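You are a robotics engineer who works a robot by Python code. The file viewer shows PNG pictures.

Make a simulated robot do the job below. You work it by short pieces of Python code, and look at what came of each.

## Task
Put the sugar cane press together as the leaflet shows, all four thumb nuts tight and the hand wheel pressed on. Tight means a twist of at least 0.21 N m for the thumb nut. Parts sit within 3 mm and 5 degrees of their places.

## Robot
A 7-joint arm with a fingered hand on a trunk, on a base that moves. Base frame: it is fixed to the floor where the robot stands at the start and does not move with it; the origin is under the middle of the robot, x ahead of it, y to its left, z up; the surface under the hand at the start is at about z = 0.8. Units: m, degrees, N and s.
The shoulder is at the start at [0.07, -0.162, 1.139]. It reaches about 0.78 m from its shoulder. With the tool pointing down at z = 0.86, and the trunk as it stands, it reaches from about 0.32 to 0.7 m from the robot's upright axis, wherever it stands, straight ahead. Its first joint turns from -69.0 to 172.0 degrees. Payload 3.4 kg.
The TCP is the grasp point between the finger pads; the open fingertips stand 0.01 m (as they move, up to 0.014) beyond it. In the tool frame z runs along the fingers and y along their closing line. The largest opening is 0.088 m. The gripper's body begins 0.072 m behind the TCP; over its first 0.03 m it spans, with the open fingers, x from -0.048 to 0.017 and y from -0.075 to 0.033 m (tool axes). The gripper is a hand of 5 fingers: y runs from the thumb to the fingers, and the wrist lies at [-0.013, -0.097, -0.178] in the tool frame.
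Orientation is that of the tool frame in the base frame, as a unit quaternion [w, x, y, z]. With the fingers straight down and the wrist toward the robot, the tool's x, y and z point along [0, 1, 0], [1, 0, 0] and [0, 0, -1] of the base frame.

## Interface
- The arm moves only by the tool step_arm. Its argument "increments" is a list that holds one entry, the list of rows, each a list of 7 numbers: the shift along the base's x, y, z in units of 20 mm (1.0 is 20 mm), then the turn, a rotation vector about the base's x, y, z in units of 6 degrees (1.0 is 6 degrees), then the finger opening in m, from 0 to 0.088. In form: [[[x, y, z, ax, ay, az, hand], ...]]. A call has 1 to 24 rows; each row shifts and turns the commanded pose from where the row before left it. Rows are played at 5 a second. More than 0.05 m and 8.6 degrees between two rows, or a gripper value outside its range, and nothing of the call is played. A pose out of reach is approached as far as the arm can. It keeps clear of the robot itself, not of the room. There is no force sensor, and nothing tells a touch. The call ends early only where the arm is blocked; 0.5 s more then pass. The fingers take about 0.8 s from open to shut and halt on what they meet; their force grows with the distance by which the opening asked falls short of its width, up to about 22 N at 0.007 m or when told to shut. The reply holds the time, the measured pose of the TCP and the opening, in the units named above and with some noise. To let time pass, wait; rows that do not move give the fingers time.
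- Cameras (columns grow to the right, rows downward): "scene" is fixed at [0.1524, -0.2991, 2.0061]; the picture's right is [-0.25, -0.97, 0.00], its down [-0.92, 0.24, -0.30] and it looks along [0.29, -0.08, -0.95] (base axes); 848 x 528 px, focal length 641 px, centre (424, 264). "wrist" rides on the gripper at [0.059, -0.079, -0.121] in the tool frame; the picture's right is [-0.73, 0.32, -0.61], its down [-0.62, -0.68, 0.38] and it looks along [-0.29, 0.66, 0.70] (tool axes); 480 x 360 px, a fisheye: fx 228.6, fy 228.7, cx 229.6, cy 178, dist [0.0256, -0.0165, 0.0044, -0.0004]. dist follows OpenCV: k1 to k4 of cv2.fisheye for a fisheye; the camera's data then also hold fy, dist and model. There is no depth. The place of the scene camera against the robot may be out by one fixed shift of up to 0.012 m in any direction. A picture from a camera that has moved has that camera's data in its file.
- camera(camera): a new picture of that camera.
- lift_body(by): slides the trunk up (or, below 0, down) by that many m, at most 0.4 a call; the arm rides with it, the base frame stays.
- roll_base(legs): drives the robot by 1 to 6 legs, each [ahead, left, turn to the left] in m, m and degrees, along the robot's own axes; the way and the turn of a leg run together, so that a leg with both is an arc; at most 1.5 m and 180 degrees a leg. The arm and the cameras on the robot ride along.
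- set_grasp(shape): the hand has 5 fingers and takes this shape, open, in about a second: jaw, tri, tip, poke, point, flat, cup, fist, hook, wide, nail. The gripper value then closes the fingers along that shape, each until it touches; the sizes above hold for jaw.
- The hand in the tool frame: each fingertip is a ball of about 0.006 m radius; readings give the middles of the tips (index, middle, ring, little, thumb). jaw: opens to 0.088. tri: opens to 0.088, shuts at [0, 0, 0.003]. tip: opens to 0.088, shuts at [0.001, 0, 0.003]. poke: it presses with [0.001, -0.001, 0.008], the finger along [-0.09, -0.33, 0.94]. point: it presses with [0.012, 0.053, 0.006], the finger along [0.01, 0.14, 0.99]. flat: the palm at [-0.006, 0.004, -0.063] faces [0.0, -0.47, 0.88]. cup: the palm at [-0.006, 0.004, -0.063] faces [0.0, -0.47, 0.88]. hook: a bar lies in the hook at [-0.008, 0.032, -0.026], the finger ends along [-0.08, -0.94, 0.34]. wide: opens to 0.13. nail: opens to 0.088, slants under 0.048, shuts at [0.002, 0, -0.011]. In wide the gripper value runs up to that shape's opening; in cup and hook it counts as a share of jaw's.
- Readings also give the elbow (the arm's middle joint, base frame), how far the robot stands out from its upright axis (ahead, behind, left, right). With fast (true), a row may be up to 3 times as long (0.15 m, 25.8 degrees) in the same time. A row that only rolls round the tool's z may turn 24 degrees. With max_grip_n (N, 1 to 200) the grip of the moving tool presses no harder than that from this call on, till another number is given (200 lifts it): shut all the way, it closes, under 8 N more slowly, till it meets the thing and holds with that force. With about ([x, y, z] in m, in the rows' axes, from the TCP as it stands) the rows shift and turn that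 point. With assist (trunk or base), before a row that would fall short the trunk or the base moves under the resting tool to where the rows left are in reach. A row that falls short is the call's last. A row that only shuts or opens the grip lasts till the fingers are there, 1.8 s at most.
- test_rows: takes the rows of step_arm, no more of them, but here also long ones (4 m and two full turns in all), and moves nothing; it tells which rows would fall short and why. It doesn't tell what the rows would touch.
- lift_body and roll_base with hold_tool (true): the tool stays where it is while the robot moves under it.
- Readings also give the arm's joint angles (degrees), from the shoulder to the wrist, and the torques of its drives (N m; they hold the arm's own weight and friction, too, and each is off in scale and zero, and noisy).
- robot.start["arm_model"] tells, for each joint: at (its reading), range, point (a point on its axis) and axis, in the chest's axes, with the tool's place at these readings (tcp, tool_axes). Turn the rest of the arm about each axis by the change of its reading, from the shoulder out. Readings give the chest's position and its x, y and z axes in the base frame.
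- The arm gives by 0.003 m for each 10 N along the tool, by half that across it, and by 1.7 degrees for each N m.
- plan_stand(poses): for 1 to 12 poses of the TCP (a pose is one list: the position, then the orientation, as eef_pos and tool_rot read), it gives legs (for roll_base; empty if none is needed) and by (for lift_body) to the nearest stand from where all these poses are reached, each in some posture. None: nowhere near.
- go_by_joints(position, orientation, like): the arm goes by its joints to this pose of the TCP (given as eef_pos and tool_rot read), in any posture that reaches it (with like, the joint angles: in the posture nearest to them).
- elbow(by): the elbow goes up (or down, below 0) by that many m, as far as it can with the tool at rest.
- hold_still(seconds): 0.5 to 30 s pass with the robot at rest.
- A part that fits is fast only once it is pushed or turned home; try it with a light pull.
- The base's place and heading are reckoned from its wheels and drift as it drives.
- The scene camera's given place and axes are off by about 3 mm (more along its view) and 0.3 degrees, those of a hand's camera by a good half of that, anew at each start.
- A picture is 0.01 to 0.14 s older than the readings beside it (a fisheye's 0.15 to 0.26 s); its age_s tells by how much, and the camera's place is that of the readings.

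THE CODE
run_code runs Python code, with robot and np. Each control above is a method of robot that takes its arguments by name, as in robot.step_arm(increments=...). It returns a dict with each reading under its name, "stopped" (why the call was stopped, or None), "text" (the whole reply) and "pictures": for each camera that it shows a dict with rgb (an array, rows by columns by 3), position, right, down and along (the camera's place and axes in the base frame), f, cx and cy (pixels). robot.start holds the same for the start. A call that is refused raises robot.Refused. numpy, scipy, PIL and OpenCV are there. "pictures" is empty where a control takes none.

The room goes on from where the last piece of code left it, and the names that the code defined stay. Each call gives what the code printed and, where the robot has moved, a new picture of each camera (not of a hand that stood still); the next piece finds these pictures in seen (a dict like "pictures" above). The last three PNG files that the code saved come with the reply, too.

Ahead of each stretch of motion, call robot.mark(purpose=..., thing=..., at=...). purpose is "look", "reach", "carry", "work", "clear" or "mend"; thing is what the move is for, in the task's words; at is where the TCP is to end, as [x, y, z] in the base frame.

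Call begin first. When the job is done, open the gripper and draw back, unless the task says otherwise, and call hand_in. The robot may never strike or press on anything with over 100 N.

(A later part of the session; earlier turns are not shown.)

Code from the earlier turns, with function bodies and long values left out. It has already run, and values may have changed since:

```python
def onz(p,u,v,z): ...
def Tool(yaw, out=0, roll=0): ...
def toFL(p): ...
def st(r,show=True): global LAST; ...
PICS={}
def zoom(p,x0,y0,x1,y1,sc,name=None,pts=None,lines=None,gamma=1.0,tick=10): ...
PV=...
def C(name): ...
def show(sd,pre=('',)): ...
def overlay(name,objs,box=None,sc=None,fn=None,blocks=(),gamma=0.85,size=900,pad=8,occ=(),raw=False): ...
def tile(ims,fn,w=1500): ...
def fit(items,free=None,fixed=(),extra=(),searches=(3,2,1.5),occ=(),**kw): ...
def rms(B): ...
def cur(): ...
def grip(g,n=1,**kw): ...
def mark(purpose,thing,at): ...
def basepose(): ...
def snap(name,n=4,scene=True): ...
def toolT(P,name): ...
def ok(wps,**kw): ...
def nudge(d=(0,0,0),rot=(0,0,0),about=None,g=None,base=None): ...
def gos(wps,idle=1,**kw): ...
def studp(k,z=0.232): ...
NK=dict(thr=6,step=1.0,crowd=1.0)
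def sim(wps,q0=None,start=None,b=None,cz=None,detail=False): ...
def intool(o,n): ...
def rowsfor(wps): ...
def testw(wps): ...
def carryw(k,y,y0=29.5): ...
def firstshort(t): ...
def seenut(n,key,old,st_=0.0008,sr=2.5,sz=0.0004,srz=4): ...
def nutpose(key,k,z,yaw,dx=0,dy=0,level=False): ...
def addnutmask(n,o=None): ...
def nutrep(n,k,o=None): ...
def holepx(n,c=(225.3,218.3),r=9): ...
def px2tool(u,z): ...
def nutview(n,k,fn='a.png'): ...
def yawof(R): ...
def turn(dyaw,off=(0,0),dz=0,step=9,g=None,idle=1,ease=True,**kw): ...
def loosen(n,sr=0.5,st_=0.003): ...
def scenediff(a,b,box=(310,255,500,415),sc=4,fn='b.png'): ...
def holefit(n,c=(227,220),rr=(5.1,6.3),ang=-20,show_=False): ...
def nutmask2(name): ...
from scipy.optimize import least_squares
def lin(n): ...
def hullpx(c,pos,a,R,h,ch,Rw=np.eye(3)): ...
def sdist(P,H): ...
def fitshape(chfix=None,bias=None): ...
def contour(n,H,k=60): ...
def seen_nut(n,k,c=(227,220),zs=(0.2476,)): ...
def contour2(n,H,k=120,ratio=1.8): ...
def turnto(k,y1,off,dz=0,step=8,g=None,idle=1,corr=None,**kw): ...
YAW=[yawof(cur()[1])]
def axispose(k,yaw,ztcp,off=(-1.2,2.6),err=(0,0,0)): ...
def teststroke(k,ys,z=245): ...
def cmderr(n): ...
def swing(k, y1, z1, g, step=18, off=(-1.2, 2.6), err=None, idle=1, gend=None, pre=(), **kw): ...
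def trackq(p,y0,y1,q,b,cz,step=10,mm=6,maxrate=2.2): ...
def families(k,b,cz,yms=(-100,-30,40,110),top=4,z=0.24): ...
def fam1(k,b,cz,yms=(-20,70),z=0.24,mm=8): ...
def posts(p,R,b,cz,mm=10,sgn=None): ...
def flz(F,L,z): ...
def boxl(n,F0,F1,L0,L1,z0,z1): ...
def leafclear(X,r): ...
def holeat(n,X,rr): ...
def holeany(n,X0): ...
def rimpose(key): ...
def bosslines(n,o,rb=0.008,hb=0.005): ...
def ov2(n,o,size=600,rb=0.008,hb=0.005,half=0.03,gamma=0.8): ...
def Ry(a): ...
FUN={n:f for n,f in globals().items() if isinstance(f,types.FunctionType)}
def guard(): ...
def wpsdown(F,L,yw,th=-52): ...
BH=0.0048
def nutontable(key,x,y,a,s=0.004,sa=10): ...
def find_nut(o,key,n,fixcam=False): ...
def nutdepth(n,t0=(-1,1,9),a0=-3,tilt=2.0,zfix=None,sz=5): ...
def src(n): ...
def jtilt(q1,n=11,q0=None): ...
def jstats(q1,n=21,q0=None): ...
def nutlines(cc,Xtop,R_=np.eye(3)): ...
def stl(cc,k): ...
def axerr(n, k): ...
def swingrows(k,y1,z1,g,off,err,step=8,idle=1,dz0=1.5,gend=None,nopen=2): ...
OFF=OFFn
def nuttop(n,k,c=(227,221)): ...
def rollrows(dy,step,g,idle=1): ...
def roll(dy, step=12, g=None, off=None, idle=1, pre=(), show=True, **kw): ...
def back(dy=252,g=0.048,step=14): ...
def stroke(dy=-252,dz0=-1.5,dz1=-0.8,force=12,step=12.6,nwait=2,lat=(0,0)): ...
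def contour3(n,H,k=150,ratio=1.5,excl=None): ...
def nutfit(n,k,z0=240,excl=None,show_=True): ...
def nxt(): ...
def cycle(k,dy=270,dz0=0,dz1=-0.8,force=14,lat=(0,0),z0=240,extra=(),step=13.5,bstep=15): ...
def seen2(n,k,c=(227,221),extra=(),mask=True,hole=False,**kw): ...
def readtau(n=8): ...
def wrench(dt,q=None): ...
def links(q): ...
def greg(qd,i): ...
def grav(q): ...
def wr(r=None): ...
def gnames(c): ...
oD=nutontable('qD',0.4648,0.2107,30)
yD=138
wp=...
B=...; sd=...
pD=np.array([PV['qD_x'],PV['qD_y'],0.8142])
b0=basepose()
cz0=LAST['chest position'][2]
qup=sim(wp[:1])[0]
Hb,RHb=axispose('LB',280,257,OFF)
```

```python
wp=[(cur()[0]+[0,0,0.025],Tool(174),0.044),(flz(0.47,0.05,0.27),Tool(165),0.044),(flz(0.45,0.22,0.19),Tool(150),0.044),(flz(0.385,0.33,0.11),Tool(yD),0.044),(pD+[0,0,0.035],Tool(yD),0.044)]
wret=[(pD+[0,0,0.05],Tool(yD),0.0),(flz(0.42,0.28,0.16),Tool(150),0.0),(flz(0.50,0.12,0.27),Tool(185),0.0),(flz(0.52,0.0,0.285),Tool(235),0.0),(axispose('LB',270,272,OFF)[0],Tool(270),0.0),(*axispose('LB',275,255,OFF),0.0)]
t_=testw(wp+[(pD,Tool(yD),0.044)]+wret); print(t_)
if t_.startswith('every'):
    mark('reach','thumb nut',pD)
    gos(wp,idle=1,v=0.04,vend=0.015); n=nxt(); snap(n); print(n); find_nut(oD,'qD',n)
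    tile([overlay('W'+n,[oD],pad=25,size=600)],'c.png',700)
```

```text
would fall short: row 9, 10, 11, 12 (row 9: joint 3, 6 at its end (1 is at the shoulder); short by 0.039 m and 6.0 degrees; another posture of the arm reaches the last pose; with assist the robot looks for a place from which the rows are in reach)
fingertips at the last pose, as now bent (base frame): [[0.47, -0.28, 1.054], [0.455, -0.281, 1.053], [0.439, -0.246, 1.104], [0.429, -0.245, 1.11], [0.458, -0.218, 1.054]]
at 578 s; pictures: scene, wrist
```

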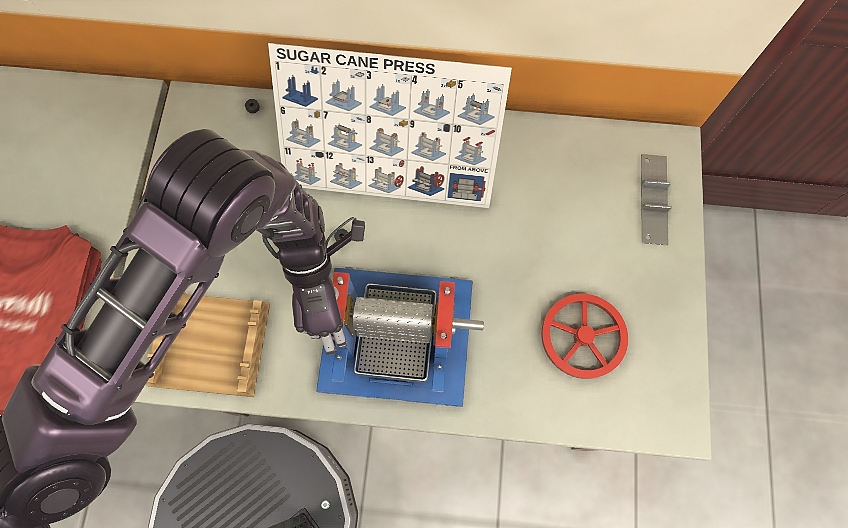

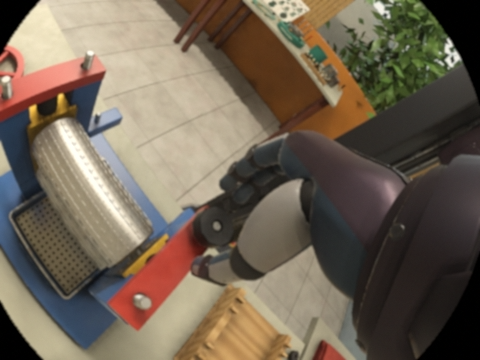

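```python
import itertools
res=[]
for F1_,y1,F2_,y2,y3 in itertools.product((0.45,0.52),(100,130),(0.50,0.56),(100,130,160),(170,220)):
    wret=[(pD+[0,0,0.05],Tool(yD),0.0),(flz(F1_,0.26,0.16),Tool(y1),0.0),(flz(F2_,0.10,0.27),Tool(y2),0.0),(flz(0.52,-0.02,0.285),Tool(y3),0.0),(axispose('LB',265,272,OFF)[0],Tool(265),0.0),(*axispose('LB',275,245,OFF),0.0)]
    t_=testw(wp+[(pD,Tool(yD),0.044)]+wret); print(F1_,y1,F2_,y2,y3,(firstshort(t_) or 'OK')[:90])
```

```text
0.45 100 0.5 100 170 OK
0.45 100 0.5 100 220 OK
0.45 100 0.5 130 170 OK
0.45 100 0.5 130 220 OK
0.45 100 0.5 160 170 OK
0.45 100 0.5 160 220 OK
0.45 100 0.56 100 170 OK
0.45 100 0.56 100 220 OK
0.45 100 0.56 130 170 OK
0.45 100 0.56 130 220 OK
0.45 100 0.56 160 170 would fall short: row 9, 10, 11, 12 (row 9: joint 3, 6 at its end (1 is at the shoulder); 
0.45 100 0.56 160 220 would fall short: row 9, 10, 11, 12 (row 9: joint 3, 6 at its end (1 is at the shoulder); 
0.45 130 0.5 100 170 OK
0.45 130 0.5 100 220 OK
0.45 130 0.5 130 170 OK
0.45 130 0.5 130 220 OK
0.45 130 0.5 160 170 would fall short: row 9, 10, 11, 12 (row 9: joint 6 at its end (1 is at the shoulder); sho
0.45 130 0.5 160 220 would fall short: row 9, 10, 11, 12 (row 9: joint 6 at its end (1 is at the shoulder); sho
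0.45 130 0.56 100 170 OK
0.45 130 0.56 100 220 OK
0.45 130 0.56 130 170 OK
0.45 130 0.56 130 220 OK
0.45 130 0.56 160 170 would fall short: row 9, 10, 11, 12 (row 9: joint 3, 6 at its end (1 is at the shoulder); 
0.45 130 0.56 160 220 would fall short: row 9, 10, 11, 12 (row 9: joint 3, 6 at its end (1 is at the shoulder); 
0.52 100 0.5 100 170 OK
0.52 100 0.5 100 220 OK
0.52 100 0.5 130 170 OK
0.52 100 0.5 130 220 OK
0.52 100 0.5 160 170 would fall short: row 9, 10, 11, 12 (row 9: joint 6 at its end (1 is at the shoulder); sho
0.52 100 0.5 160 220 would fall short: row 9, 10, 11, 12 (row 9: joint 6 at its end (1 is at the shoulder); sho
0.52 100 0.56 100 170 OK
0.52 100 0.56 100 220 OK
0.52 100 0.56 130 170 OK
0.52 100 0.56 130 220 OK
0.52 100 0.56 160 170 would fall short: row 9, 10, 11, 12 (row 9: joint 3, 6 at its end (1 is at the shoulder); 
0.52 100 0.56 160 220 would fall short: row 9, 10, 11, 12 (row 9: joint 3, 6 at its end (1 is at the shoulder); 
0.52 130 0.5 100 170 OK
0.52 130 0.5 100 220 OK
0.52 130 0.5 130 170 OK
0.52 130 0.5 130 220 OK
0.52 130 0.5 160 170 would fall short: row 9, 10, 11, 12 (row 9: joint 3, 6 at its end (1 is at the shoulder); 
0.52 130 0.5 160 220 would fall short: row 9, 10, 11, 12 (row 9: joint 3, 6 at its end (1 is at the shoulder); 
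0.52 130 0.56 100 170 OK
0.52 130 0.56 100 220 OK
0.52 130 0.56 130 170 OK
0.52 130 0.56 130 220 OK
0.52 130 0.56 160 170 would fall short: row 9, 10, 11, 12 (row 9: joint 3, 6 at its end (1 is at the shoulder); 
0.52 130 0.56 160 220 would fall short: row 9, 10, 11, 12 (row 9: joint 3, 6 at its end (1 is at the shoulder);
at 578 s; pictures: scene, wrist
```

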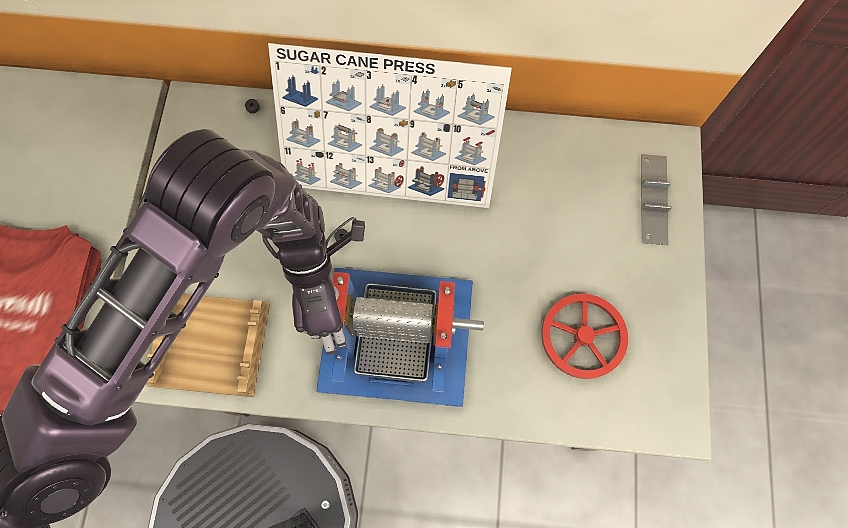

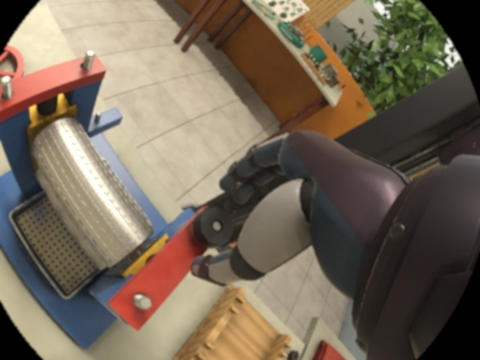

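```python
for yD in (103,139):
    wp=[(cur()[0]+[0,0,0.025],Tool(174),0.044),(flz(0.47,0.05,0.27),Tool(160),0.044),(flz(0.45,0.22,0.19),Tool((160+yD)/2),0.044),(flz(0.385,0.33,0.11),Tool(yD),0.044),(pD+[0,0,0.035],Tool(yD),0.044)]
    wret=[(pD+[0,0,0.05],Tool(yD),0.0),(flz(0.45,0.26,0.16),Tool(max(yD,110)-5),0.0),(flz(0.50,0.10,0.27),Tool(128),0.0),(flz(0.52,-0.02,0.285),Tool(200),0.0),(axispose('LB',265,272,OFF)[0],Tool(265),0.0),(*axispose('LB',275,245,OFF),0.0)]
    t_=testw(wp+[(pD,Tool(yD),0.044)]+wret); print(yD,t_[:100])
    if t_.startswith('every'):
        mark('reach','thumb nut',pD)
        gos(wp,idle=1,v=0.04,vend=0.015); n=nxt(); snap(n); print(n); find_nut(oD,'qD',n)
        tile([overlay('W'+n,[oD],pad=25,size=600)],'c.png',700); break
```

```text
103 every row is in reach
fingertips at the last pose, as now bent (base frame): [[0.47, -0.28, 1.044], 
t 581.9 stop None pos [0.473, 0.2021, 0.8491] q [0.0, -0.102, 0.995, 0.0] w 0.0443 
  j [6.6, 39.5, -41.9, 97.2, -115.3, 50.9, 124.9] tau [5.08, 5.12, 3.54, 3.71, 0.14, -0.36, 0.02] elb [0.3672, -0.0979, 1.1109] base [0.1235, 0.1692, 23.4] cz 1.3587
  rows 16 err mm [ 0.3  2.3 -0.1] deg [ 0.    0.   -0.07]
195
W195tx=1.2(0.4)  W195ty=1.2(0.5)  W195tz=0.6(1.0)  qD_a=35.31(2.02)
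W195:49/0.71
in tool [ 2.2 -0.7 43.3] tilt [ 0.1 -0.1] flat at 4.3
at 582 s; pictures: scene, wrist, c.png
```

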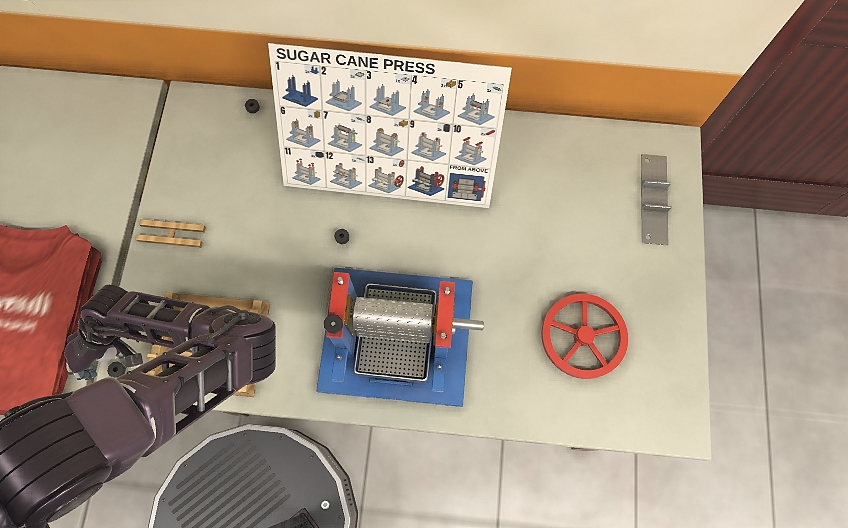

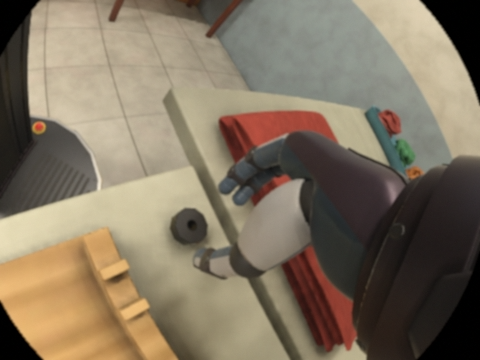

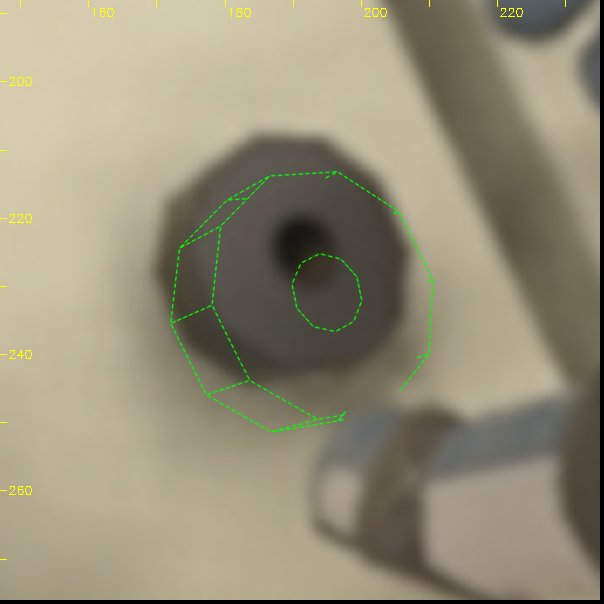

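```python
def tablefit(n,px,sz=1.2):
    name='W'+n; c=C(name); R,t=toolT(PV,name); z0=PV['tab']-0.0007+BH; X0=onz(c,px[0],px[1],z0+0.0112); best=None
    def geo(x): return hullpx(c,np.array([X0[0]+x[0]*1e-3,X0[1]+x[1]*1e-3,z0+x[3]*1e-3]),x[2],0.0149,0.0112,0.0002,np.eye(3))
    for a0 in (0,12,24):
        x=np.array([0,0,a0,0.])
        for it in range(5):
            P=contour3(name,geo(x),ratio=1.7); r=least_squares(lambda x:np.r_[sdist(P,geo(x))+0.09,x[3]/sz*0.5*3],x,loss='soft_l1',f_scale=0.3); x=r.x
        sc=np.mean(r.fun**2)
        if best is None or sc<best[0]: best=(sc,x,P)
    sc,x,P=best; X=np.array([X0[0]+x[0]*1e-3,X0[1]+x[1]*1e-3,z0+x[3]*1e-3]); H_=geo(x); it_=R.T@(X-t)*1e3
    print(n,'nut at',X.round(4),'dz %.1f'%x[3],'in tool',it_.round(1),'flats vs tool %.1f'%((x[2]-yawof(R)+18)%36-18),len(P),'rms %.2f'%np.sqrt(sc))
    zoom(PICS[name],int(px[0])-35,int(px[1])-35,int(px[0])+35,int(px[1])+35,7,name='c.png',lines=[np.vstack([H_,H_[:1]])],pts=P,gamma=0.6,tick=0)
    return it_,(x[2]-yawof(R)+18)%36-18
FUN['tablefit']=tablefit
for a in 'xyz': PV['W195t'+a]=0.; PV['W195r'+a]=0.
it_,fl_=tablefit('195',(191.5,225)); _=tablefit('195',(191.5,225),sz=10)
```

```text
195 nut at [0.4573 0.2093 0.8059] dz 0.2 in tool [ 7.   1.7 42.5] flats vs tool 0.7 150 rms 0.27
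195 nut at [0.4572 0.2092 0.8061] dz 0.3 in tool [ 7.   1.7 42.4] flats vs tool 0.7 150 rms 0.27
at 582 s; pictures: c.png
```

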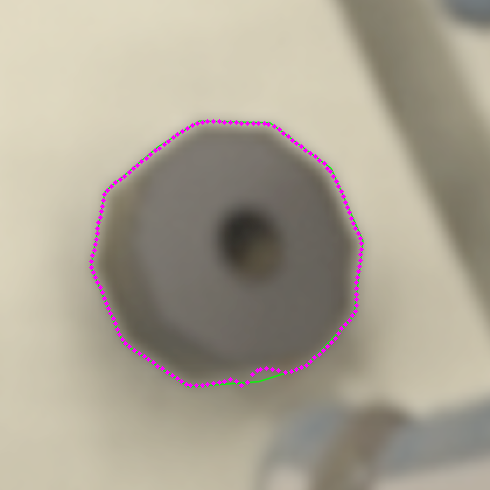

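```python
p,R=cur(); d=R@np.array([it_[0]+0.8,it_[1]-0.5,it_[2]-8.4])*1e-3; pg=p+d
mark('reach','thumb nut',pg)
gos([(p+[d[0],d[1],d[2]*0.5],R,0.044),(pg,R,0.044)],idle=2,v=0.012,v0=0.01,vend=0.005,blend=0.008); n=nxt(); snap(n,scene=False); it_,fl_=tablefit(n,(224,222))
```

```text
t 583.2 stop None pos [0.4659, 0.2007, 0.8139] q [-0.001, -0.102, 0.995, 0.001] w 0.0443 
  j [5.7, 36.4, -43.0, 90.2, -114.3, 47.2, 119.1] tau [5.04, 4.71, 3.24, 3.77, 0.15, -0.24, 0.07] elb [0.3612, -0.0904, 1.103] base [0.1235, 0.1692, 23.4] cz 1.3587
  rows 6 err mm [ 1.1  1.3 -1.2] deg [ 0.1   0.13 -0.07]
196 nut at [0.4588 0.2088 0.8063] dz 0.5 in tool [-1.  -0.9  8. ] flats vs tool 2.4 119 rms 0.49
at 583 s; pictures: scene, wrist, c.png
```

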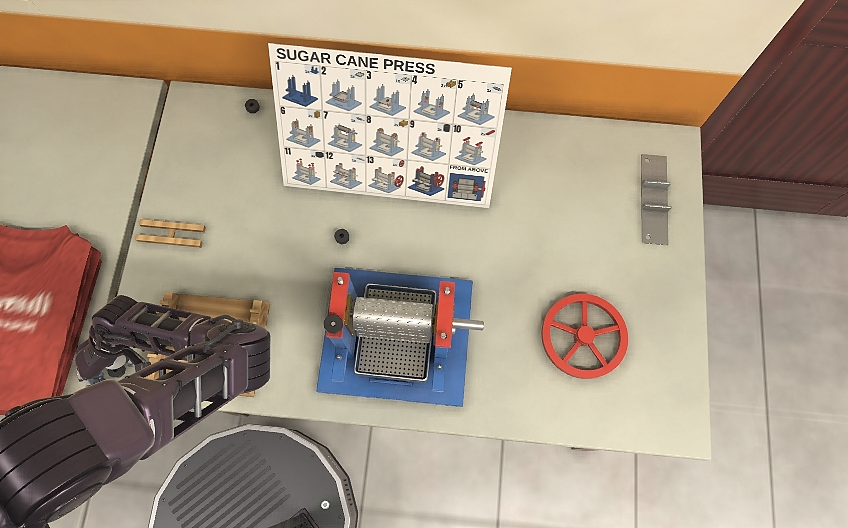

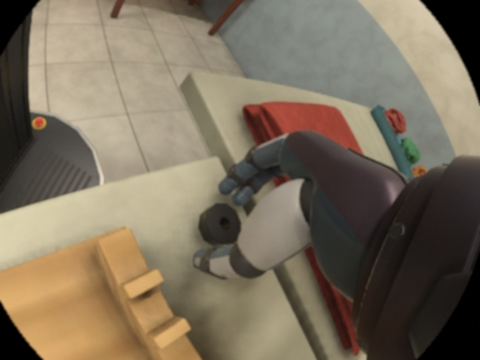

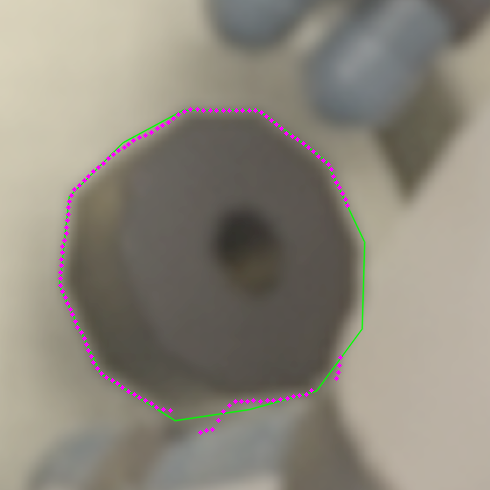

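```python
grip(0.0,n=4,max_grip_n=12)
p,R=cur(); mark('carry','thumb nut',axispose('LB',275,255,OFF)[0])
gos([(p+[0,0,0.045],R,0.0)],idle=1,v=0.015,v0=0.006,vend=0.012); n=nxt(); snap(n,scene=False); print(LAST['fingertips'])
tile([nutdepth(n)],'c.png',600)
```

```text
t 585.3 stop None pos [0.466, 0.2006, 0.8139] q [0.0, -0.102, 0.995, 0.0] w 0.02 
  j [5.6, 36.4, -43.0, 90.2, -114.3, 47.2, 119.1] tau [5.37, 3.92, 3.22, 3.27, 0.26, -0.23, -0.01] elb [0.3612, -0.0904, 1.103] base [0.1235, 0.1692, 23.4] cz 1.3587
  rows 4 err mm [ 1.2  1.2 -1.2] deg [ 0.    0.   -0.07]
t 586.7 stop None pos [0.4666, 0.2007, 0.8614] q [0.0, -0.102, 0.995, 0.0] w 0.0197 
  j [5.3, 40.7, -41.0, 101.5, -117.0, 52.1, 128.0] tau [5.56, 5.05, 3.7, 3.39, 0.35, -0.21, 0.0] elb [0.3664, -0.1024, 1.1143] base [0.1235, 0.1692, 23.4] cz 1.3587
  rows 5 err mm [1.8 1.3 1.3] deg [ 0.    0.   -0.07]
[[0.0065, 0.0154, 0.0033], [-0.0068, 0.0165, 0.0031], [-0.0205, -0.004, -0.0548], [-0.031, -0.0032, -0.0589], [-0.0003, -0.0174, 0.0022]]
197 in hand [-1.1 -1.1  6.9 -6.4 -3.1  1.6] sd z 0.9 59 rms 0.48 boss bottom [-120.   507.6   48.2]
at 587 s; pictures: scene, wrist, c.png
```

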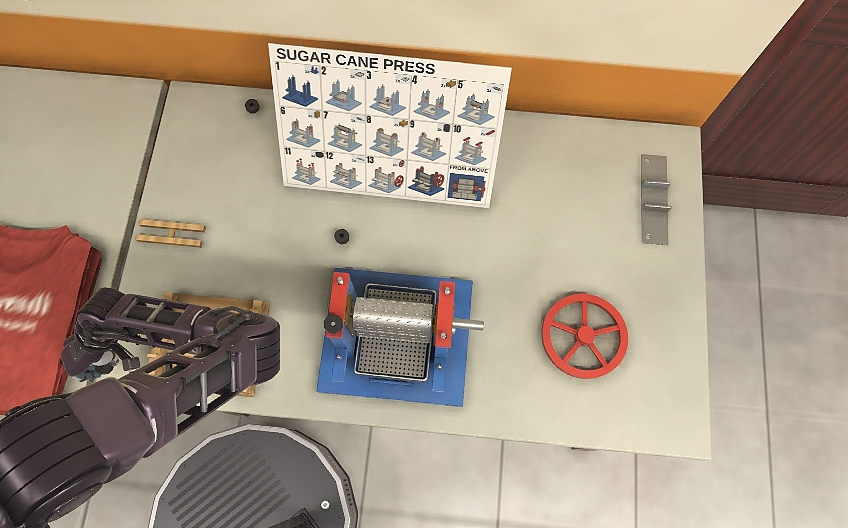

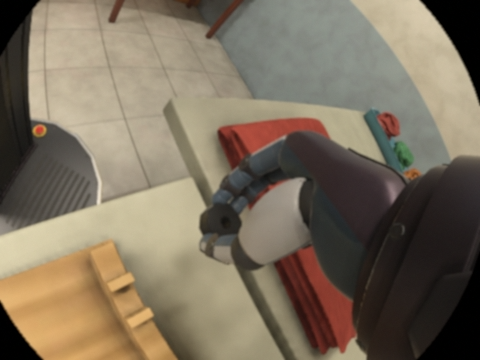

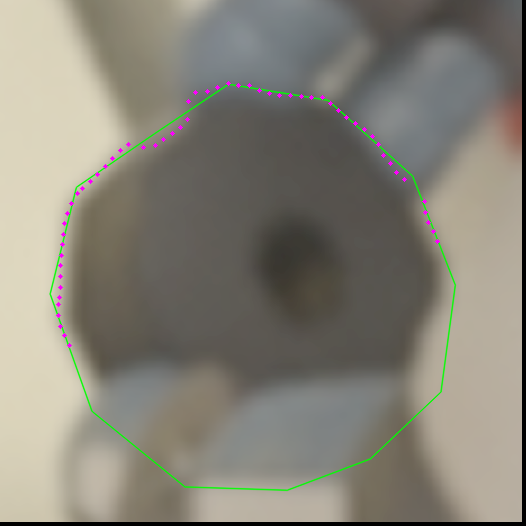

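```python
OFF=(-1.3,0.3); ERR=(3.3,1.2,0.7)
wret=[(flz(0.45,0.26,0.16),Tool(108),0.0),(flz(0.50,0.10,0.27),Tool(128),0.0),(flz(0.52,-0.02,0.285),Tool(200),0.0),(axispose('LB',260,270,OFF,ERR)[0],Tool(260),0.0),(*axispose('LB',275,255,OFF,ERR),0.0)]
t_=testw(wret); print(t_[:100])
gos(wret,idle=2,v=0.035,w=8.2); YAW[0]=275; n=nxt(); snap(n); seen2(n,'LB',hole=True); axerr(n,'LB'); tile([nutdepth(n)],'c.png',600)
```

```text
every row is in reach
fingertips at the last pose, as now bent (base frame): [[0.465, -0.264, 1.053]
t 593.5 stop None pos [0.4584, -0.2494, 1.055] q [-0.003, 0.999, 0.034, 0.001] w 0.019 
  j [-16.5, 122.2, -60.6, 128.9, -142.3, 48.2, -3.4] tau [3.13, 10.1, 0.99, -0.84, -0.04, 0.5, 0.05] elb [0.4075, -0.182, 1.4941] base [0.1235, 0.1692, 23.4] cz 1.36
  rows 31 err mm [ 1.4  0.6 -1. ] deg [ 0.35 -0.1   0.13]
W198tx=3.3(0.4)  W198ty=-2.1(0.5)  W198tz=1.1(0.5)
  rot [ 0.22  0.23 -0.21] W198:228/0.62 W198:188/0.55
  198 hole px [226.2 223.6] 0.99 nut top z 255.2 off [-0.4  0.1] | TCP [  2.2   1.5 253.3] yaw 275.1 cmd z 254.3 w 0.019
  cmd axis [-3.3 -1.2] seen hand axis [1.1 0.7] tilt [0.5 0.1]
198 in hand [-2.5  0.   8.6  2.9 -0.  -1.4] sd z 1.0 18 rms 0.13 boss bottom [ 36.   85.4 239.9]
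at 594 s; pictures: scene, wrist, c.png
```

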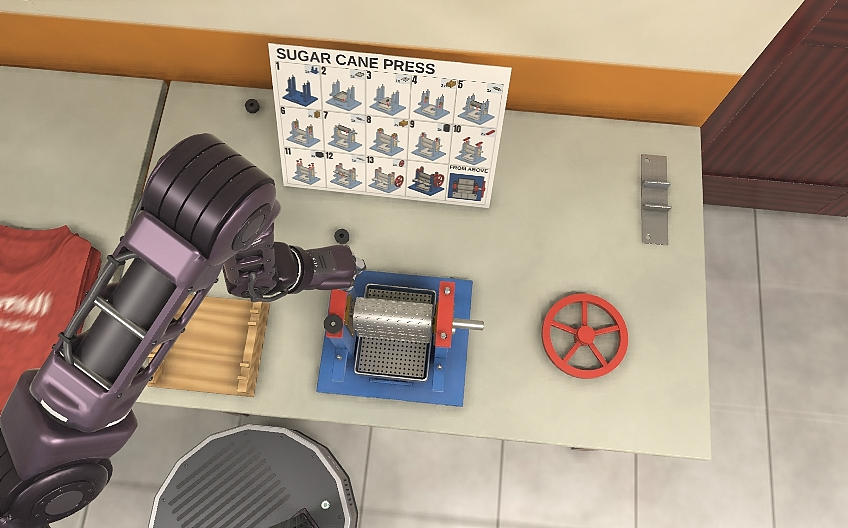

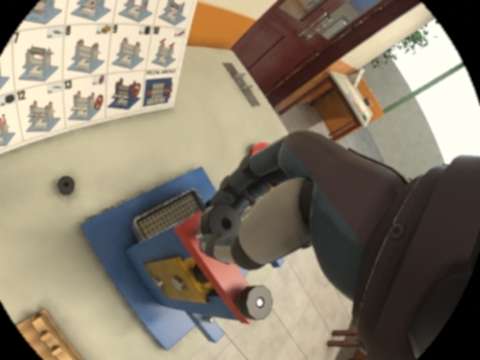

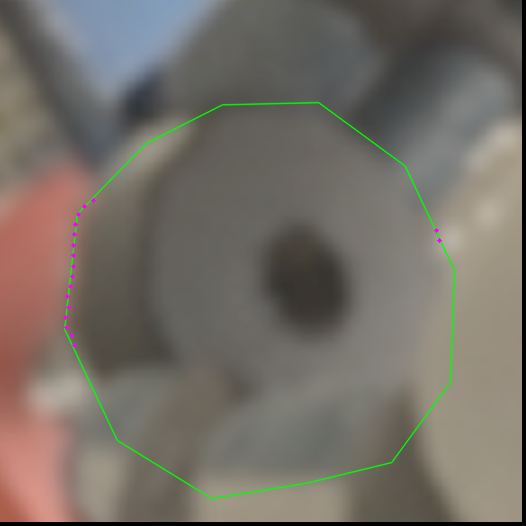

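```python
w_=nudge((0.2,-0.1,-7.5)); mark('carry','thumb nut',nudge((0,0,-15))[0])
gos([w_],idle=1,v=0.003,v0=0.003,vend=0.002,blend=0.001); w=wr(); n=nxt(); snap(n,scene=False); z=seen2(n,'LB',hole=True,c=(226,223))
if w[2]>-2.0 and z<251:
    gos([nudge((0,0,-8.0))],idle=2,v=0.003,v0=0.003,vend=0.002,blend=0.001); w=wr(); n=nxt(); snap(n,scene=False); z=seen2(n,'LB',hole=True,c=(226,223))
tile([zoom(PICS['W'+n],190,190,260,260,7,gamma=0.55,tick=0)],'c.png',600)
```

```text
t 594.6 stop None pos [0.4575, -0.2505, 1.0488] q [-0.003, 0.999, 0.033, 0.001] w 0.019 
  j [-16.8, 121.0, -60.3, 128.2, -142.5, 48.8, -3.4] tau [3.39, 10.35, 0.88, -0.37, -0.18, 0.47, 0.03] elb [0.4133, -0.1848, 1.485] base [0.1235, 0.1692, 23.4] cz 1.36
  rows 4 err mm [ 0.4 -0.3  0.3] deg [ 0.35 -0.1   0.01]
   F [0.4 0.4 0.7] Mz -0.01 +- 0.08 res [ 0.35 -0.12 -0.14  0.06 -0.01  0.01  0.  ]
W199tx=4.2(0.4)  W199ty=-1.5(0.5)  W199tz=1.0(0.5)
  rot [ 0.22  0.1  -0.22] W199:226/0.41 W199:184/0.71
  199 hole px [226.2 223.4] 0.98 nut top z 249.7 off [-0.1  0. ] | TCP [  2.2   0.8 247. ] yaw 274.9 cmd z 246.8 w 0.019
t 595.7 stop None pos [0.4575, -0.2495, 1.0424] q [-0.001, 0.999, 0.034, 0.001] w 0.0199 
  j [-17.1, 119.2, -59.7, 127.3, -142.9, 50.0, -3.4] tau [2.02, 7.75, 1.17, 0.52, -0.01, -0.48, -0.1] elb [0.4121, -0.1889, 1.4797] base [0.1235, 0.1691, 23.4] cz 1.3603
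  rows 5 err mm [0.4 0.7 1.9] deg [ 0.12 -0.11  0.13]
   F [ 0.2  1.4 -7.2] Mz -0.00 +- 0.08 res [-0.35  0.21  0.2  -0.18  0.04 -0.02 -0.01]
W200tx=2.9(0.4)  W200ty=-0.6(0.5)  W200tz=-0.5(0.4)
  rot [ 0.23  0.07 -0.42] W200:228/0.50 W200:164/0.76
  200 hole px [227.2 222.6] 0.97 nut top z 243.5 off [-0.3  0.1] | TCP [  1.8   0.7 239.3] yaw 274.9 cmd z 238.8 w 0.0199
at 596 s; pictures: scene, wrist, c.png
```

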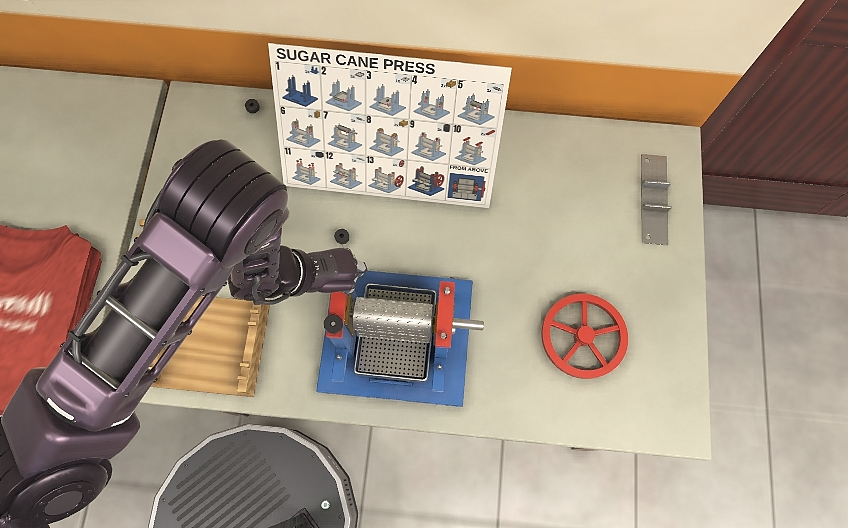

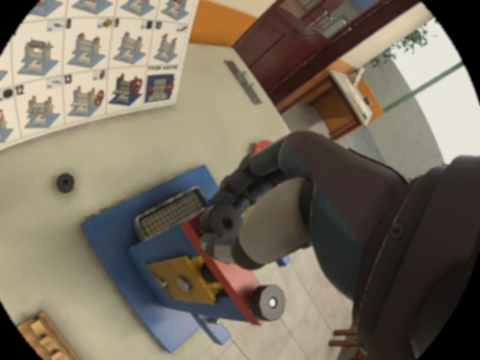

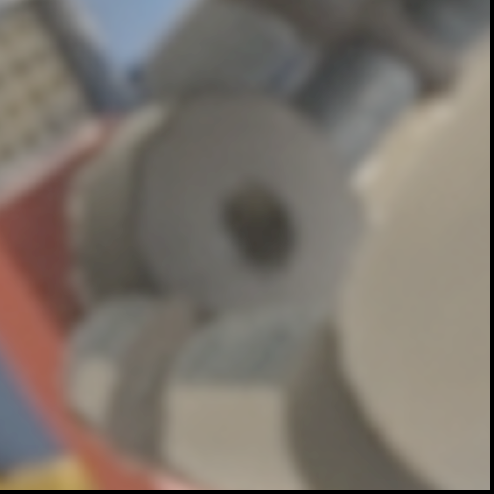

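```python
R_,t_=toolT(PV,'W200'); OFF=tuple(float(x) for x in ((R_.T@(studp('LB',0.24)-t_))[:2]*1e3).round(1)); print(OFF)
mark('work','thumb nut',cur()[0])
roll(-306,step=14.6,g=0.0); wr(); n1=nxt(); snap(n1,n=2,scene=False); a=zoom(PICS['W'+n1],190,190,260,260,7,gamma=0.55,tick=0); print((np.array(LAST['fingertips'])[[0,1,4]]*1e3).round(1).tolist())
back(306,step=15); n=nxt(); snap(n,scene=False); seen2(n,'LB',hole=True); axerr(n,'LB'); b=nutfit(n,'LB',242)
tile([a,b],'c.png',1500)
```

```text
(-1.9, -0.1)
t 600.7 stop None w 0.0192 j [14, 119, -96, 126, 157, 40, -18] tau [-1.5, 11.96, 0.41, -1.1, 0.25, 0.5, -0.05] err [0.8 0.9 0.5] [ 0.1 -0.1  0.1]
   F [-2.6 -1.   0.9] Mz -0.08 +- 0.08 res [-0.1   0.46  0.56 -0.13  0.08 -0.07 -0.03]
[[7.6, 13.0, 3.1], [-6.0, 16.2, 3.9], [-0.1, -17.6, 2.3]]
t 606.6 stop None w 0.0485 j [-16, 119, -60, 128, -143, 51, -4] tau [3.17, 10.24, 0.72, -0.52, -0.16, 0.4, 0.06] err [ 0.1 -0.7 -0.6] [0.1 0.  0.4]
W202tx=4.4(0.3)  W202ty=-2.0(0.4)  W202tz=-0.4(0.4)
  rot [ 0.78 -0.28 -0.89] W202:239/0.40 W202:143/0.86
  202 hole px [228.  220.4] 0.86 nut top z 243.8 off [-0.7  0.2] | TCP [  0.1   0.6 237.4] yaw 274.2 cmd z 238.8 w 0.0485
  cmd axis [-3.8 -1.2] seen hand axis [-1.7 -0.1] tilt [0.2 0.1]
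  202 nut top z 242.1  flats 14.2 (mod 36; vs tool -8.0) off [-0.1  0.1] 61 rms 0.64
at 607 s; pictures: scene, wrist, c.png
```

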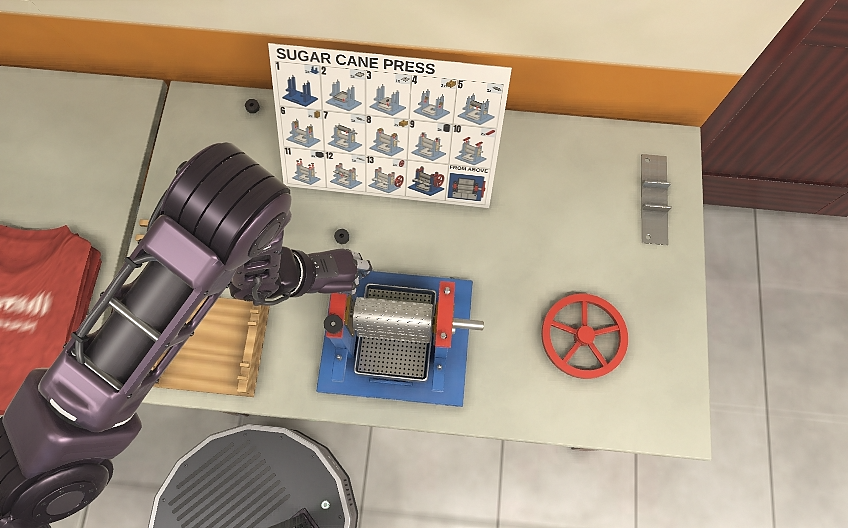

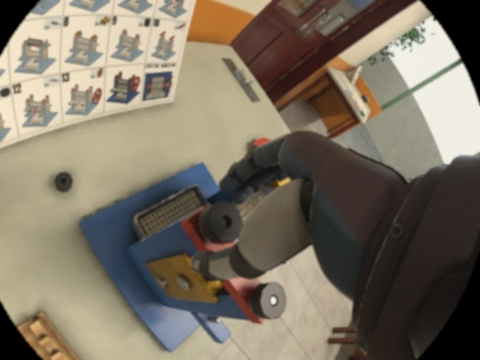

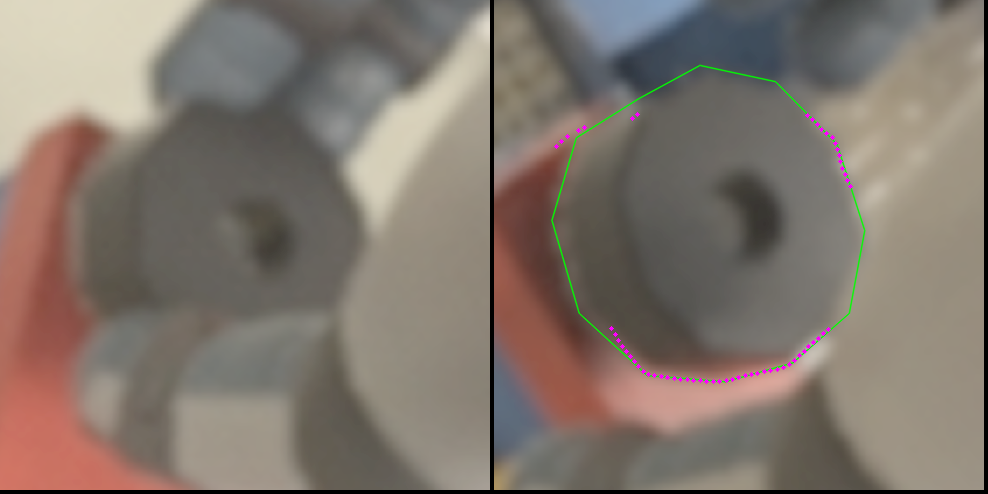

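```python
def tips(): return (np.array(LAST['fingertips'])[[0,1,4]]*1e3).round(1).tolist()
def rundown(k,ncyc,dy,dz0s,lat=(0,0),force=13,step=14.6,z0=241):
    ims=[]
    for i in range(ncyc):
        stroke(-dy,dz0=dz0s[i],dz1=-0.6,force=force,lat=lat if i==0 else (0,0),step=step); w=wr(); print('   tips',tips())
        n1=nxt(); snap(n1,n=2,scene=False); ims.append(zoom(PICS['W'+n1],190,190,260,260,7,gamma=0.55,tick=0))
        if w[5]<-0.22 or LAST['fingertips'][4][0]<-0.004 or LAST['gripper_width']<0.015: print('SEATED?'); break
        back(dy,step=15); n=nxt(); snap(n,scene=False); seen2(n,k); axerr(n,k); ims.append(nutfit(n,k,z0-i))
    tile(ims,'c.png',1500)
FUN['rundown']=rundown; FUN['tips']=tips
OFF=(-1.2,0.2)
rundown('LB',3,306,[0,-0.5,-0.5],lat=(0.8,0))
```

```text
closed w 0.0176
t 613.6 stop None w 0.0158 j [15, 118, -97, 126, 158, 40, -19] tau [-1.58, 12.4, 0.25, -2.24, 0.28, 1.01, -0.16] err [ 0.4  1.9 -0.8] [ 0.  -0.3 -0.1]
   F [-2.7 -3.9  0.1] Mz 0.01 +- 0.08 res [-0.02  0.19  0.4   0.03  0.08 -0.02 -0.03]
   tips [[8.2, 11.0, 3.4], [-6.8, 15.1, 3.6], [-1.8, -19.4, 3.0]]
t 619.6 stop None w 0.048 j [-12, 118, -62, 127, -142, 52, -7] tau [2.88, 10.48, 1.21, -0.7, -0.08, 0.43, 0.03] err [-0.9  0.9  0.5] [0.5 0.  0. ]
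W204tx=2.7(0.3)  W204ty=-1.2(0.4)  W204tz=-0.7(0.4)
  rot [ 0.29  0.21 -0.15] W204:231/0.45 W204:124/0.90
  TCP [  0.8   1.7 237.6] yaw 274.8 cmd z 238.2
  cmd axis [-2.3 -1.2] seen hand axis [-0.2  1. ] tilt [0.6 0.1]
  204 nut top z 241.6  flats 23.2 (mod 36; vs tool 0.4) off [0.3 0.5] 61 rms 0.50
closed w 0.0229
t 626.7 stop None w 0.0199 j [15, 118, -97, 126, 157, 39, -18] tau [-1.87, 13.09, 0.21, -3.15, 0.37, 1.45, -0.16] err [ 0.9  1.3 -1.6] [0.3 0.  0.1]
   F [-2.9 -6.1  0.5] Mz -0.02 +- 0.08 res [-0.31  0.02  0.37  0.14  0.07  0.   -0.02]
   tips [[8.1, 12.9, 2.9], [-6.9, 15.4, 4.0], [-1.5, -19.4, 2.0]]
t 632.7 stop None w 0.0483 j [-11, 118, -63, 127, -142, 52, -8] tau [2.92, 10.38, 1.33, -0.71, -0.07, 0.45, 0.0] err [ 1.  -0.1  0.6] [0.3 0.2 0.2]
W206tx=3.2(0.4)  W206ty=-0.4(0.4)  W206tz=1.0(0.4)
  rot [ 0.23  0.2  -0.26] W206:231/0.45 W206:118/0.92
  TCP [  1.9   0.6 236.2] yaw 275.0 cmd z 237.1
  cmd axis [-2.3 -1.2] seen hand axis [ 0.9 -0.1] tilt [0.5 0.2]
  206 nut top z 240.1  flats 10.3 (mod 36; vs tool -12.7) off [0.1 0. ] 50 rms 0.52
closed w 0.0205
t 640.1 stop None w 0.0192 j [16, 118, -98, 125, 158, 39, -19] tau [-1.18, 12.99, 0.94, -3.78, 0.28, 1.43, -0.12] err [0.7 1.3 0.4] [ 0.3  0.  -0. ]
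   F [-1.1 -7.2 -1.6] Mz -0.01 +- 0.08 res [ 0.02  0.47  0.48 -0.22  0.07 -0.08 -0.02]
   tips [[7.7, 10.6, 2.7], [-6.2, 15.1, 2.7], [-1.4, -19.6, 2.7]]
t 646.2 stop None w 0.0476 j [-10, 117, -63, 127, -142, 53, -8] tau [2.61, 11.44, 1.21, -0.64, -0.05, 0.36, 0.0] err [ 0.6 -0.3 -0.3] [0.2 0.  0.1]
W208tx=3.4(0.4)  W208ty=-1.9(0.4)  W208tz=0.3(0.4)
  rot [ 0.31  0.01 -0.47] W208:235/0.43 W208:116/0.92
  TCP [  1.6   0.7 235.4] yaw 274.7 cmd z 236.0
  cmd axis [-2.3 -1.2] seen hand axis [0.6 0.1] tilt [ 0.5 -0.1]
  208 nut top z 238.1  flats 10.9 (mod 36; vs tool -11.8) off [-0.5 -0.8] 58 rms 0.74
at 646 s; pictures: scene, wrist, c.png
```

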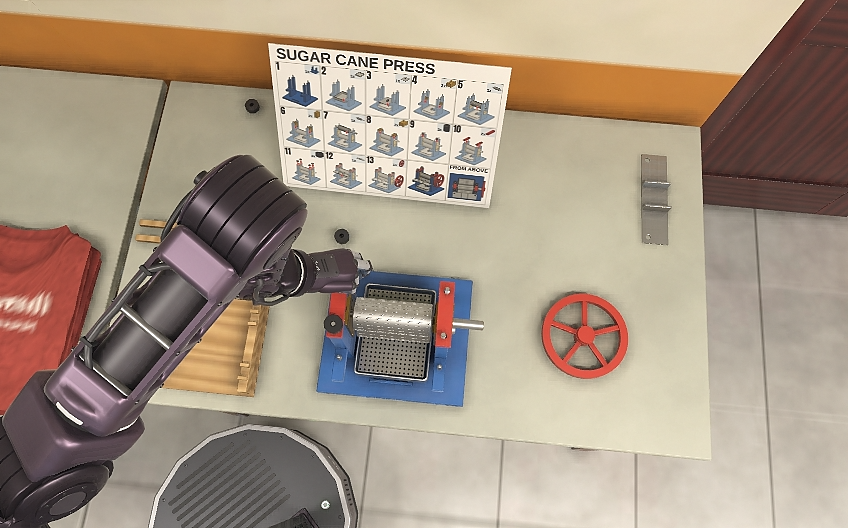

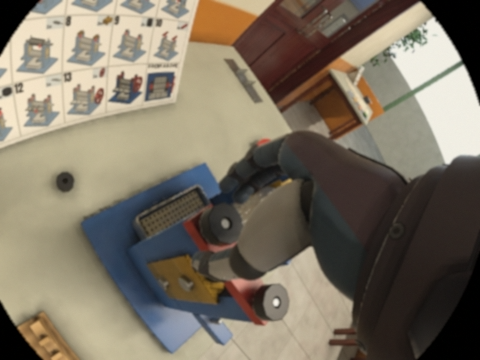

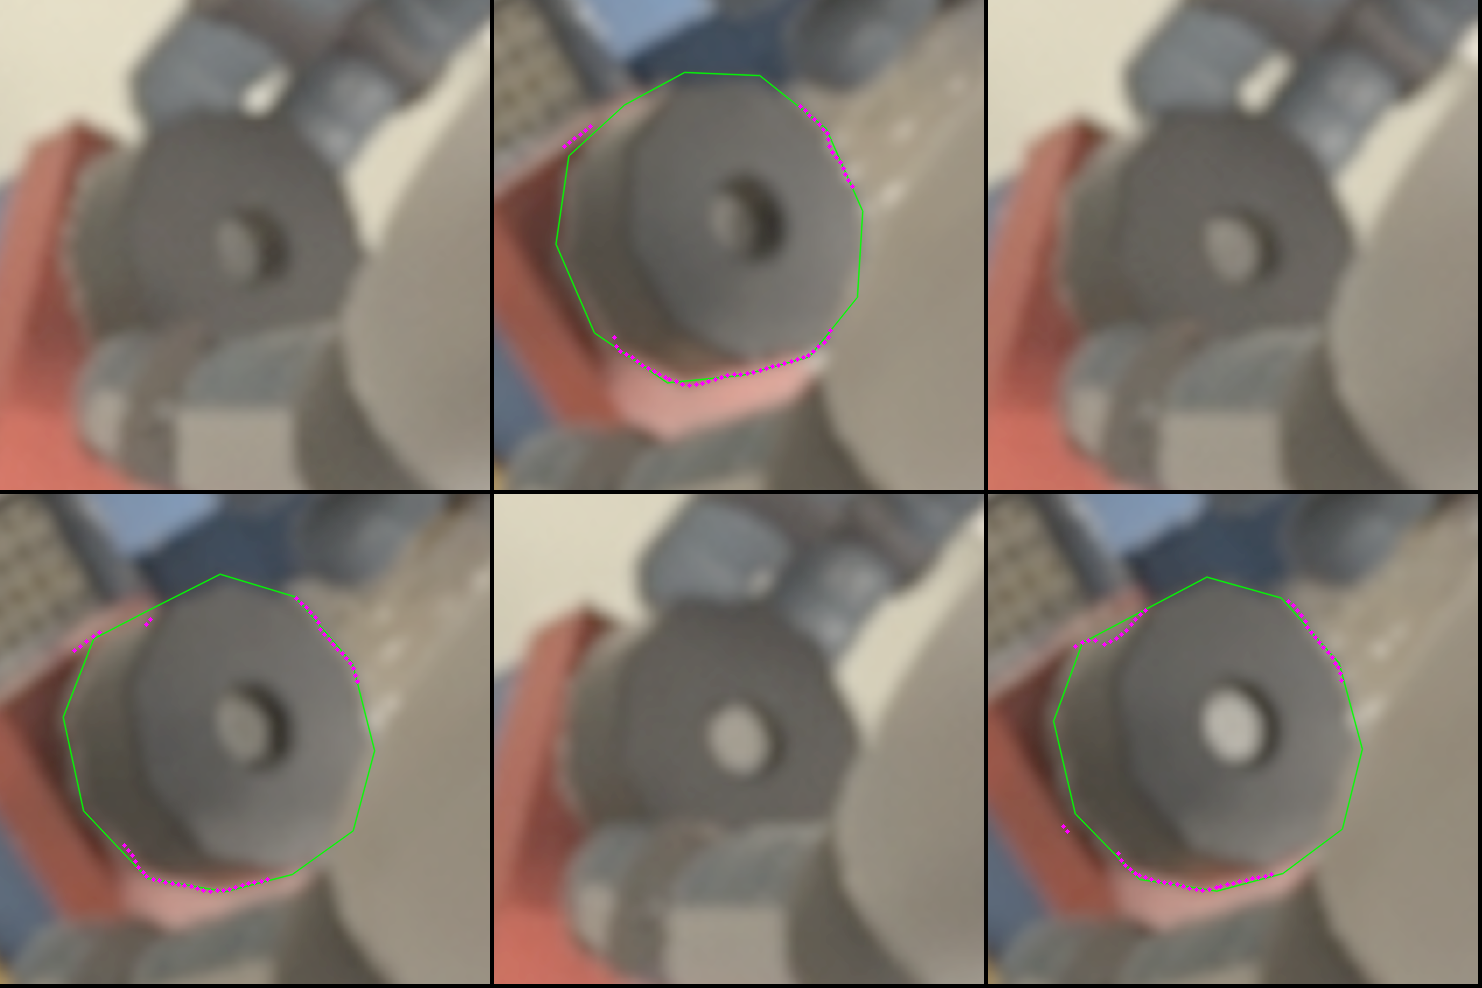

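```python
def finish(k,first,ymin,force=16,seg=24,dz0=-0.8,lat=(0,0),lim=-0.30):
    stroke(-first,dz0=dz0,dz1=-0.5,force=force,lat=lat,step=min(13,max(6,first/8))); w=wr(); print('   yaw',YAW[0],'tips',tips())
    return more(k,ymin,w,seg,lim)
def more(k,ymin,w,seg=24,lim=-0.30):
    while w[5]>lim and YAW[0]-5>ymin and LAST['gripper_width']>0.013 and abs(LAST['fingertips'][4][0])<0.007:
        s=min(seg if w[5]>-0.16 else 8,YAW[0]-ymin)
        roll(-s,step=12,g=0.0,idle=0,show=False); w=wr(); print('   yaw',YAW[0],'w',LAST['gripper_width'],'tips',tips())
    n=nxt(); snap(n,n=2,scene=False); tile([zoom(PICS['W'+n],190,190,260,260,7,gamma=0.55,tick=0)],'c.png',600); return w
FUN['finish']=finish; FUN['more']=more
w=finish('LB',190,-32,lat=(-1.2,0))
```

```text
closed w 0.026
t 651.2 stop None w 0.0194 j [6, 109, -87, 83, 13, 59, 24] tau [1.98, 14.57, 2.24, -3.23, 0.58, -0.34, -0.07] err [-2.8  0.1  0.7] [ 0.1  0.1 -0.2]
   F [ 2.8 -3.3 -1.3] Mz -0.12 +- 0.08 res [ 0.29  0.58 -0.14  0.54  0.01 -0.04 -0.01]
   yaw 85 tips [[7.1, 14.2, 2.8], [-8.5, 17.1, 3.1], [-0.1, -17.0, 1.9]]
   F [ 1.4 -6.3 -0.9] Mz -0.03 +- 0.08 res [ 0.62  0.4  -0.14  0.39  0.01 -0.03 -0.01]
   yaw 61 w 0.0192 tips [[7.1, 14.2, 2.8], [-8.5, 17.1, 3.1], [-0.1, -17.0, 1.9]]
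   F [ 0.7 -6.2 -1.6] Mz -0.08 +- 0.08 res [ 0.48  0.48  0.01  0.49  0.03 -0.05 -0.02]
   yaw 37 w 0.0192 tips [[7.1, 14.2, 2.8], [-8.5, 17.1, 3.1], [-0.1, -17.0, 1.9]]
   F [-0.  -6.6  0.4] Mz -0.08 +- 0.08 res [ 0.93  0.63  0.31  0.51  0.08 -0.09 -0.04]
   yaw 13 w 0.0188 tips [[7.1, 14.2, 2.8], [-8.5, 17.1, 3.1], [-0.6, -18.1, 1.9]]
   F [-3.8 -6.3  0.5] Mz -0.13 +- 0.08 res [ 0.81  0.43  0.25 -0.3   0.01 -0.09  0.  ]
   yaw -11 w 0.019 tips [[6.7, 12.7, 3.0], [-6.6, 16.6, 3.2], [-1.8, -18.1, 1.5]]
   F [-5.3 -2.8 -0.3] Mz -0.25 +- 0.08 res [-0.09  0.3   0.47 -0.07  0.08 -0.04 -0.03]
   yaw -32 w 0.0193 tips [[6.7, 12.7, 3.0], [-6.6, 16.6, 3.2], [-3.1, -18.1, 2.4]]
at 656 s; pictures: scene, wrist, c.png
```

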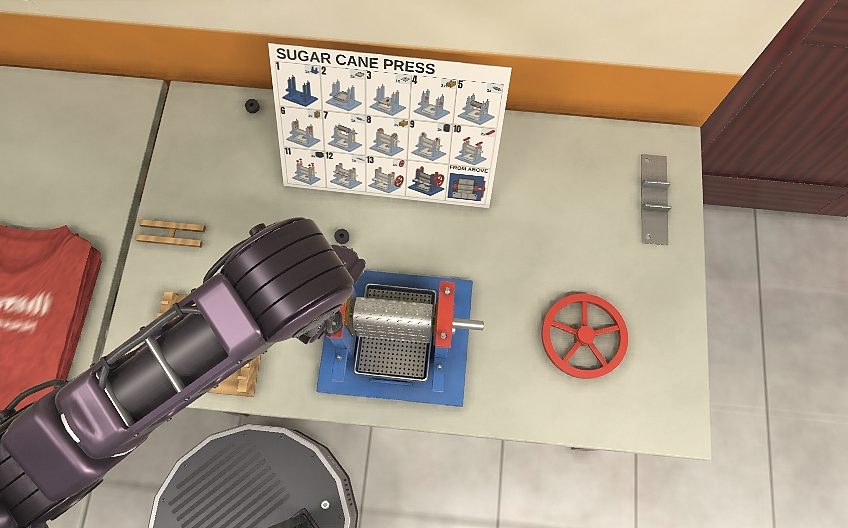

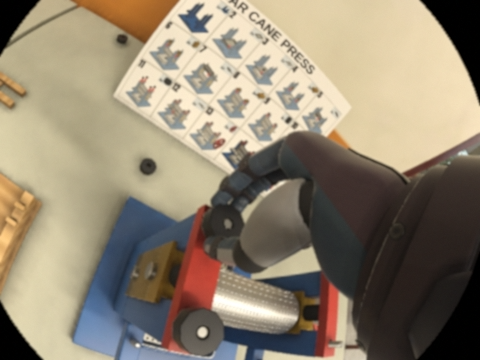

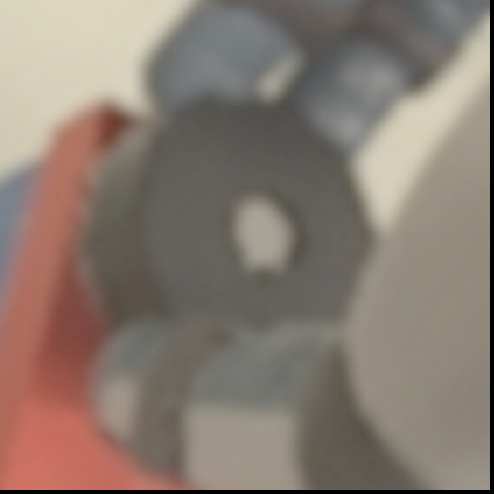

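```python
print(LAST['joint angles'],LAST['joints allow a turn about the tool\'s z of'] if 'joints allow a turn about the tool\'s z of' in LAST else '')
for a in (8,14,20,30): print(a,robot.test_rows(increments=[rollrows(-a,4,0.0,0)])['text'][:150].split('\n')[0])
```

```text
[18.1, 118.0, -99.0, 125.7, 159.3, 39.6, -20.6] [0.0, -30.0]
8 every row is in reach
14 every row is in reach
20 every row is in reach
30 every row is in reach
at 656 s; pictures: scene, wrist
```

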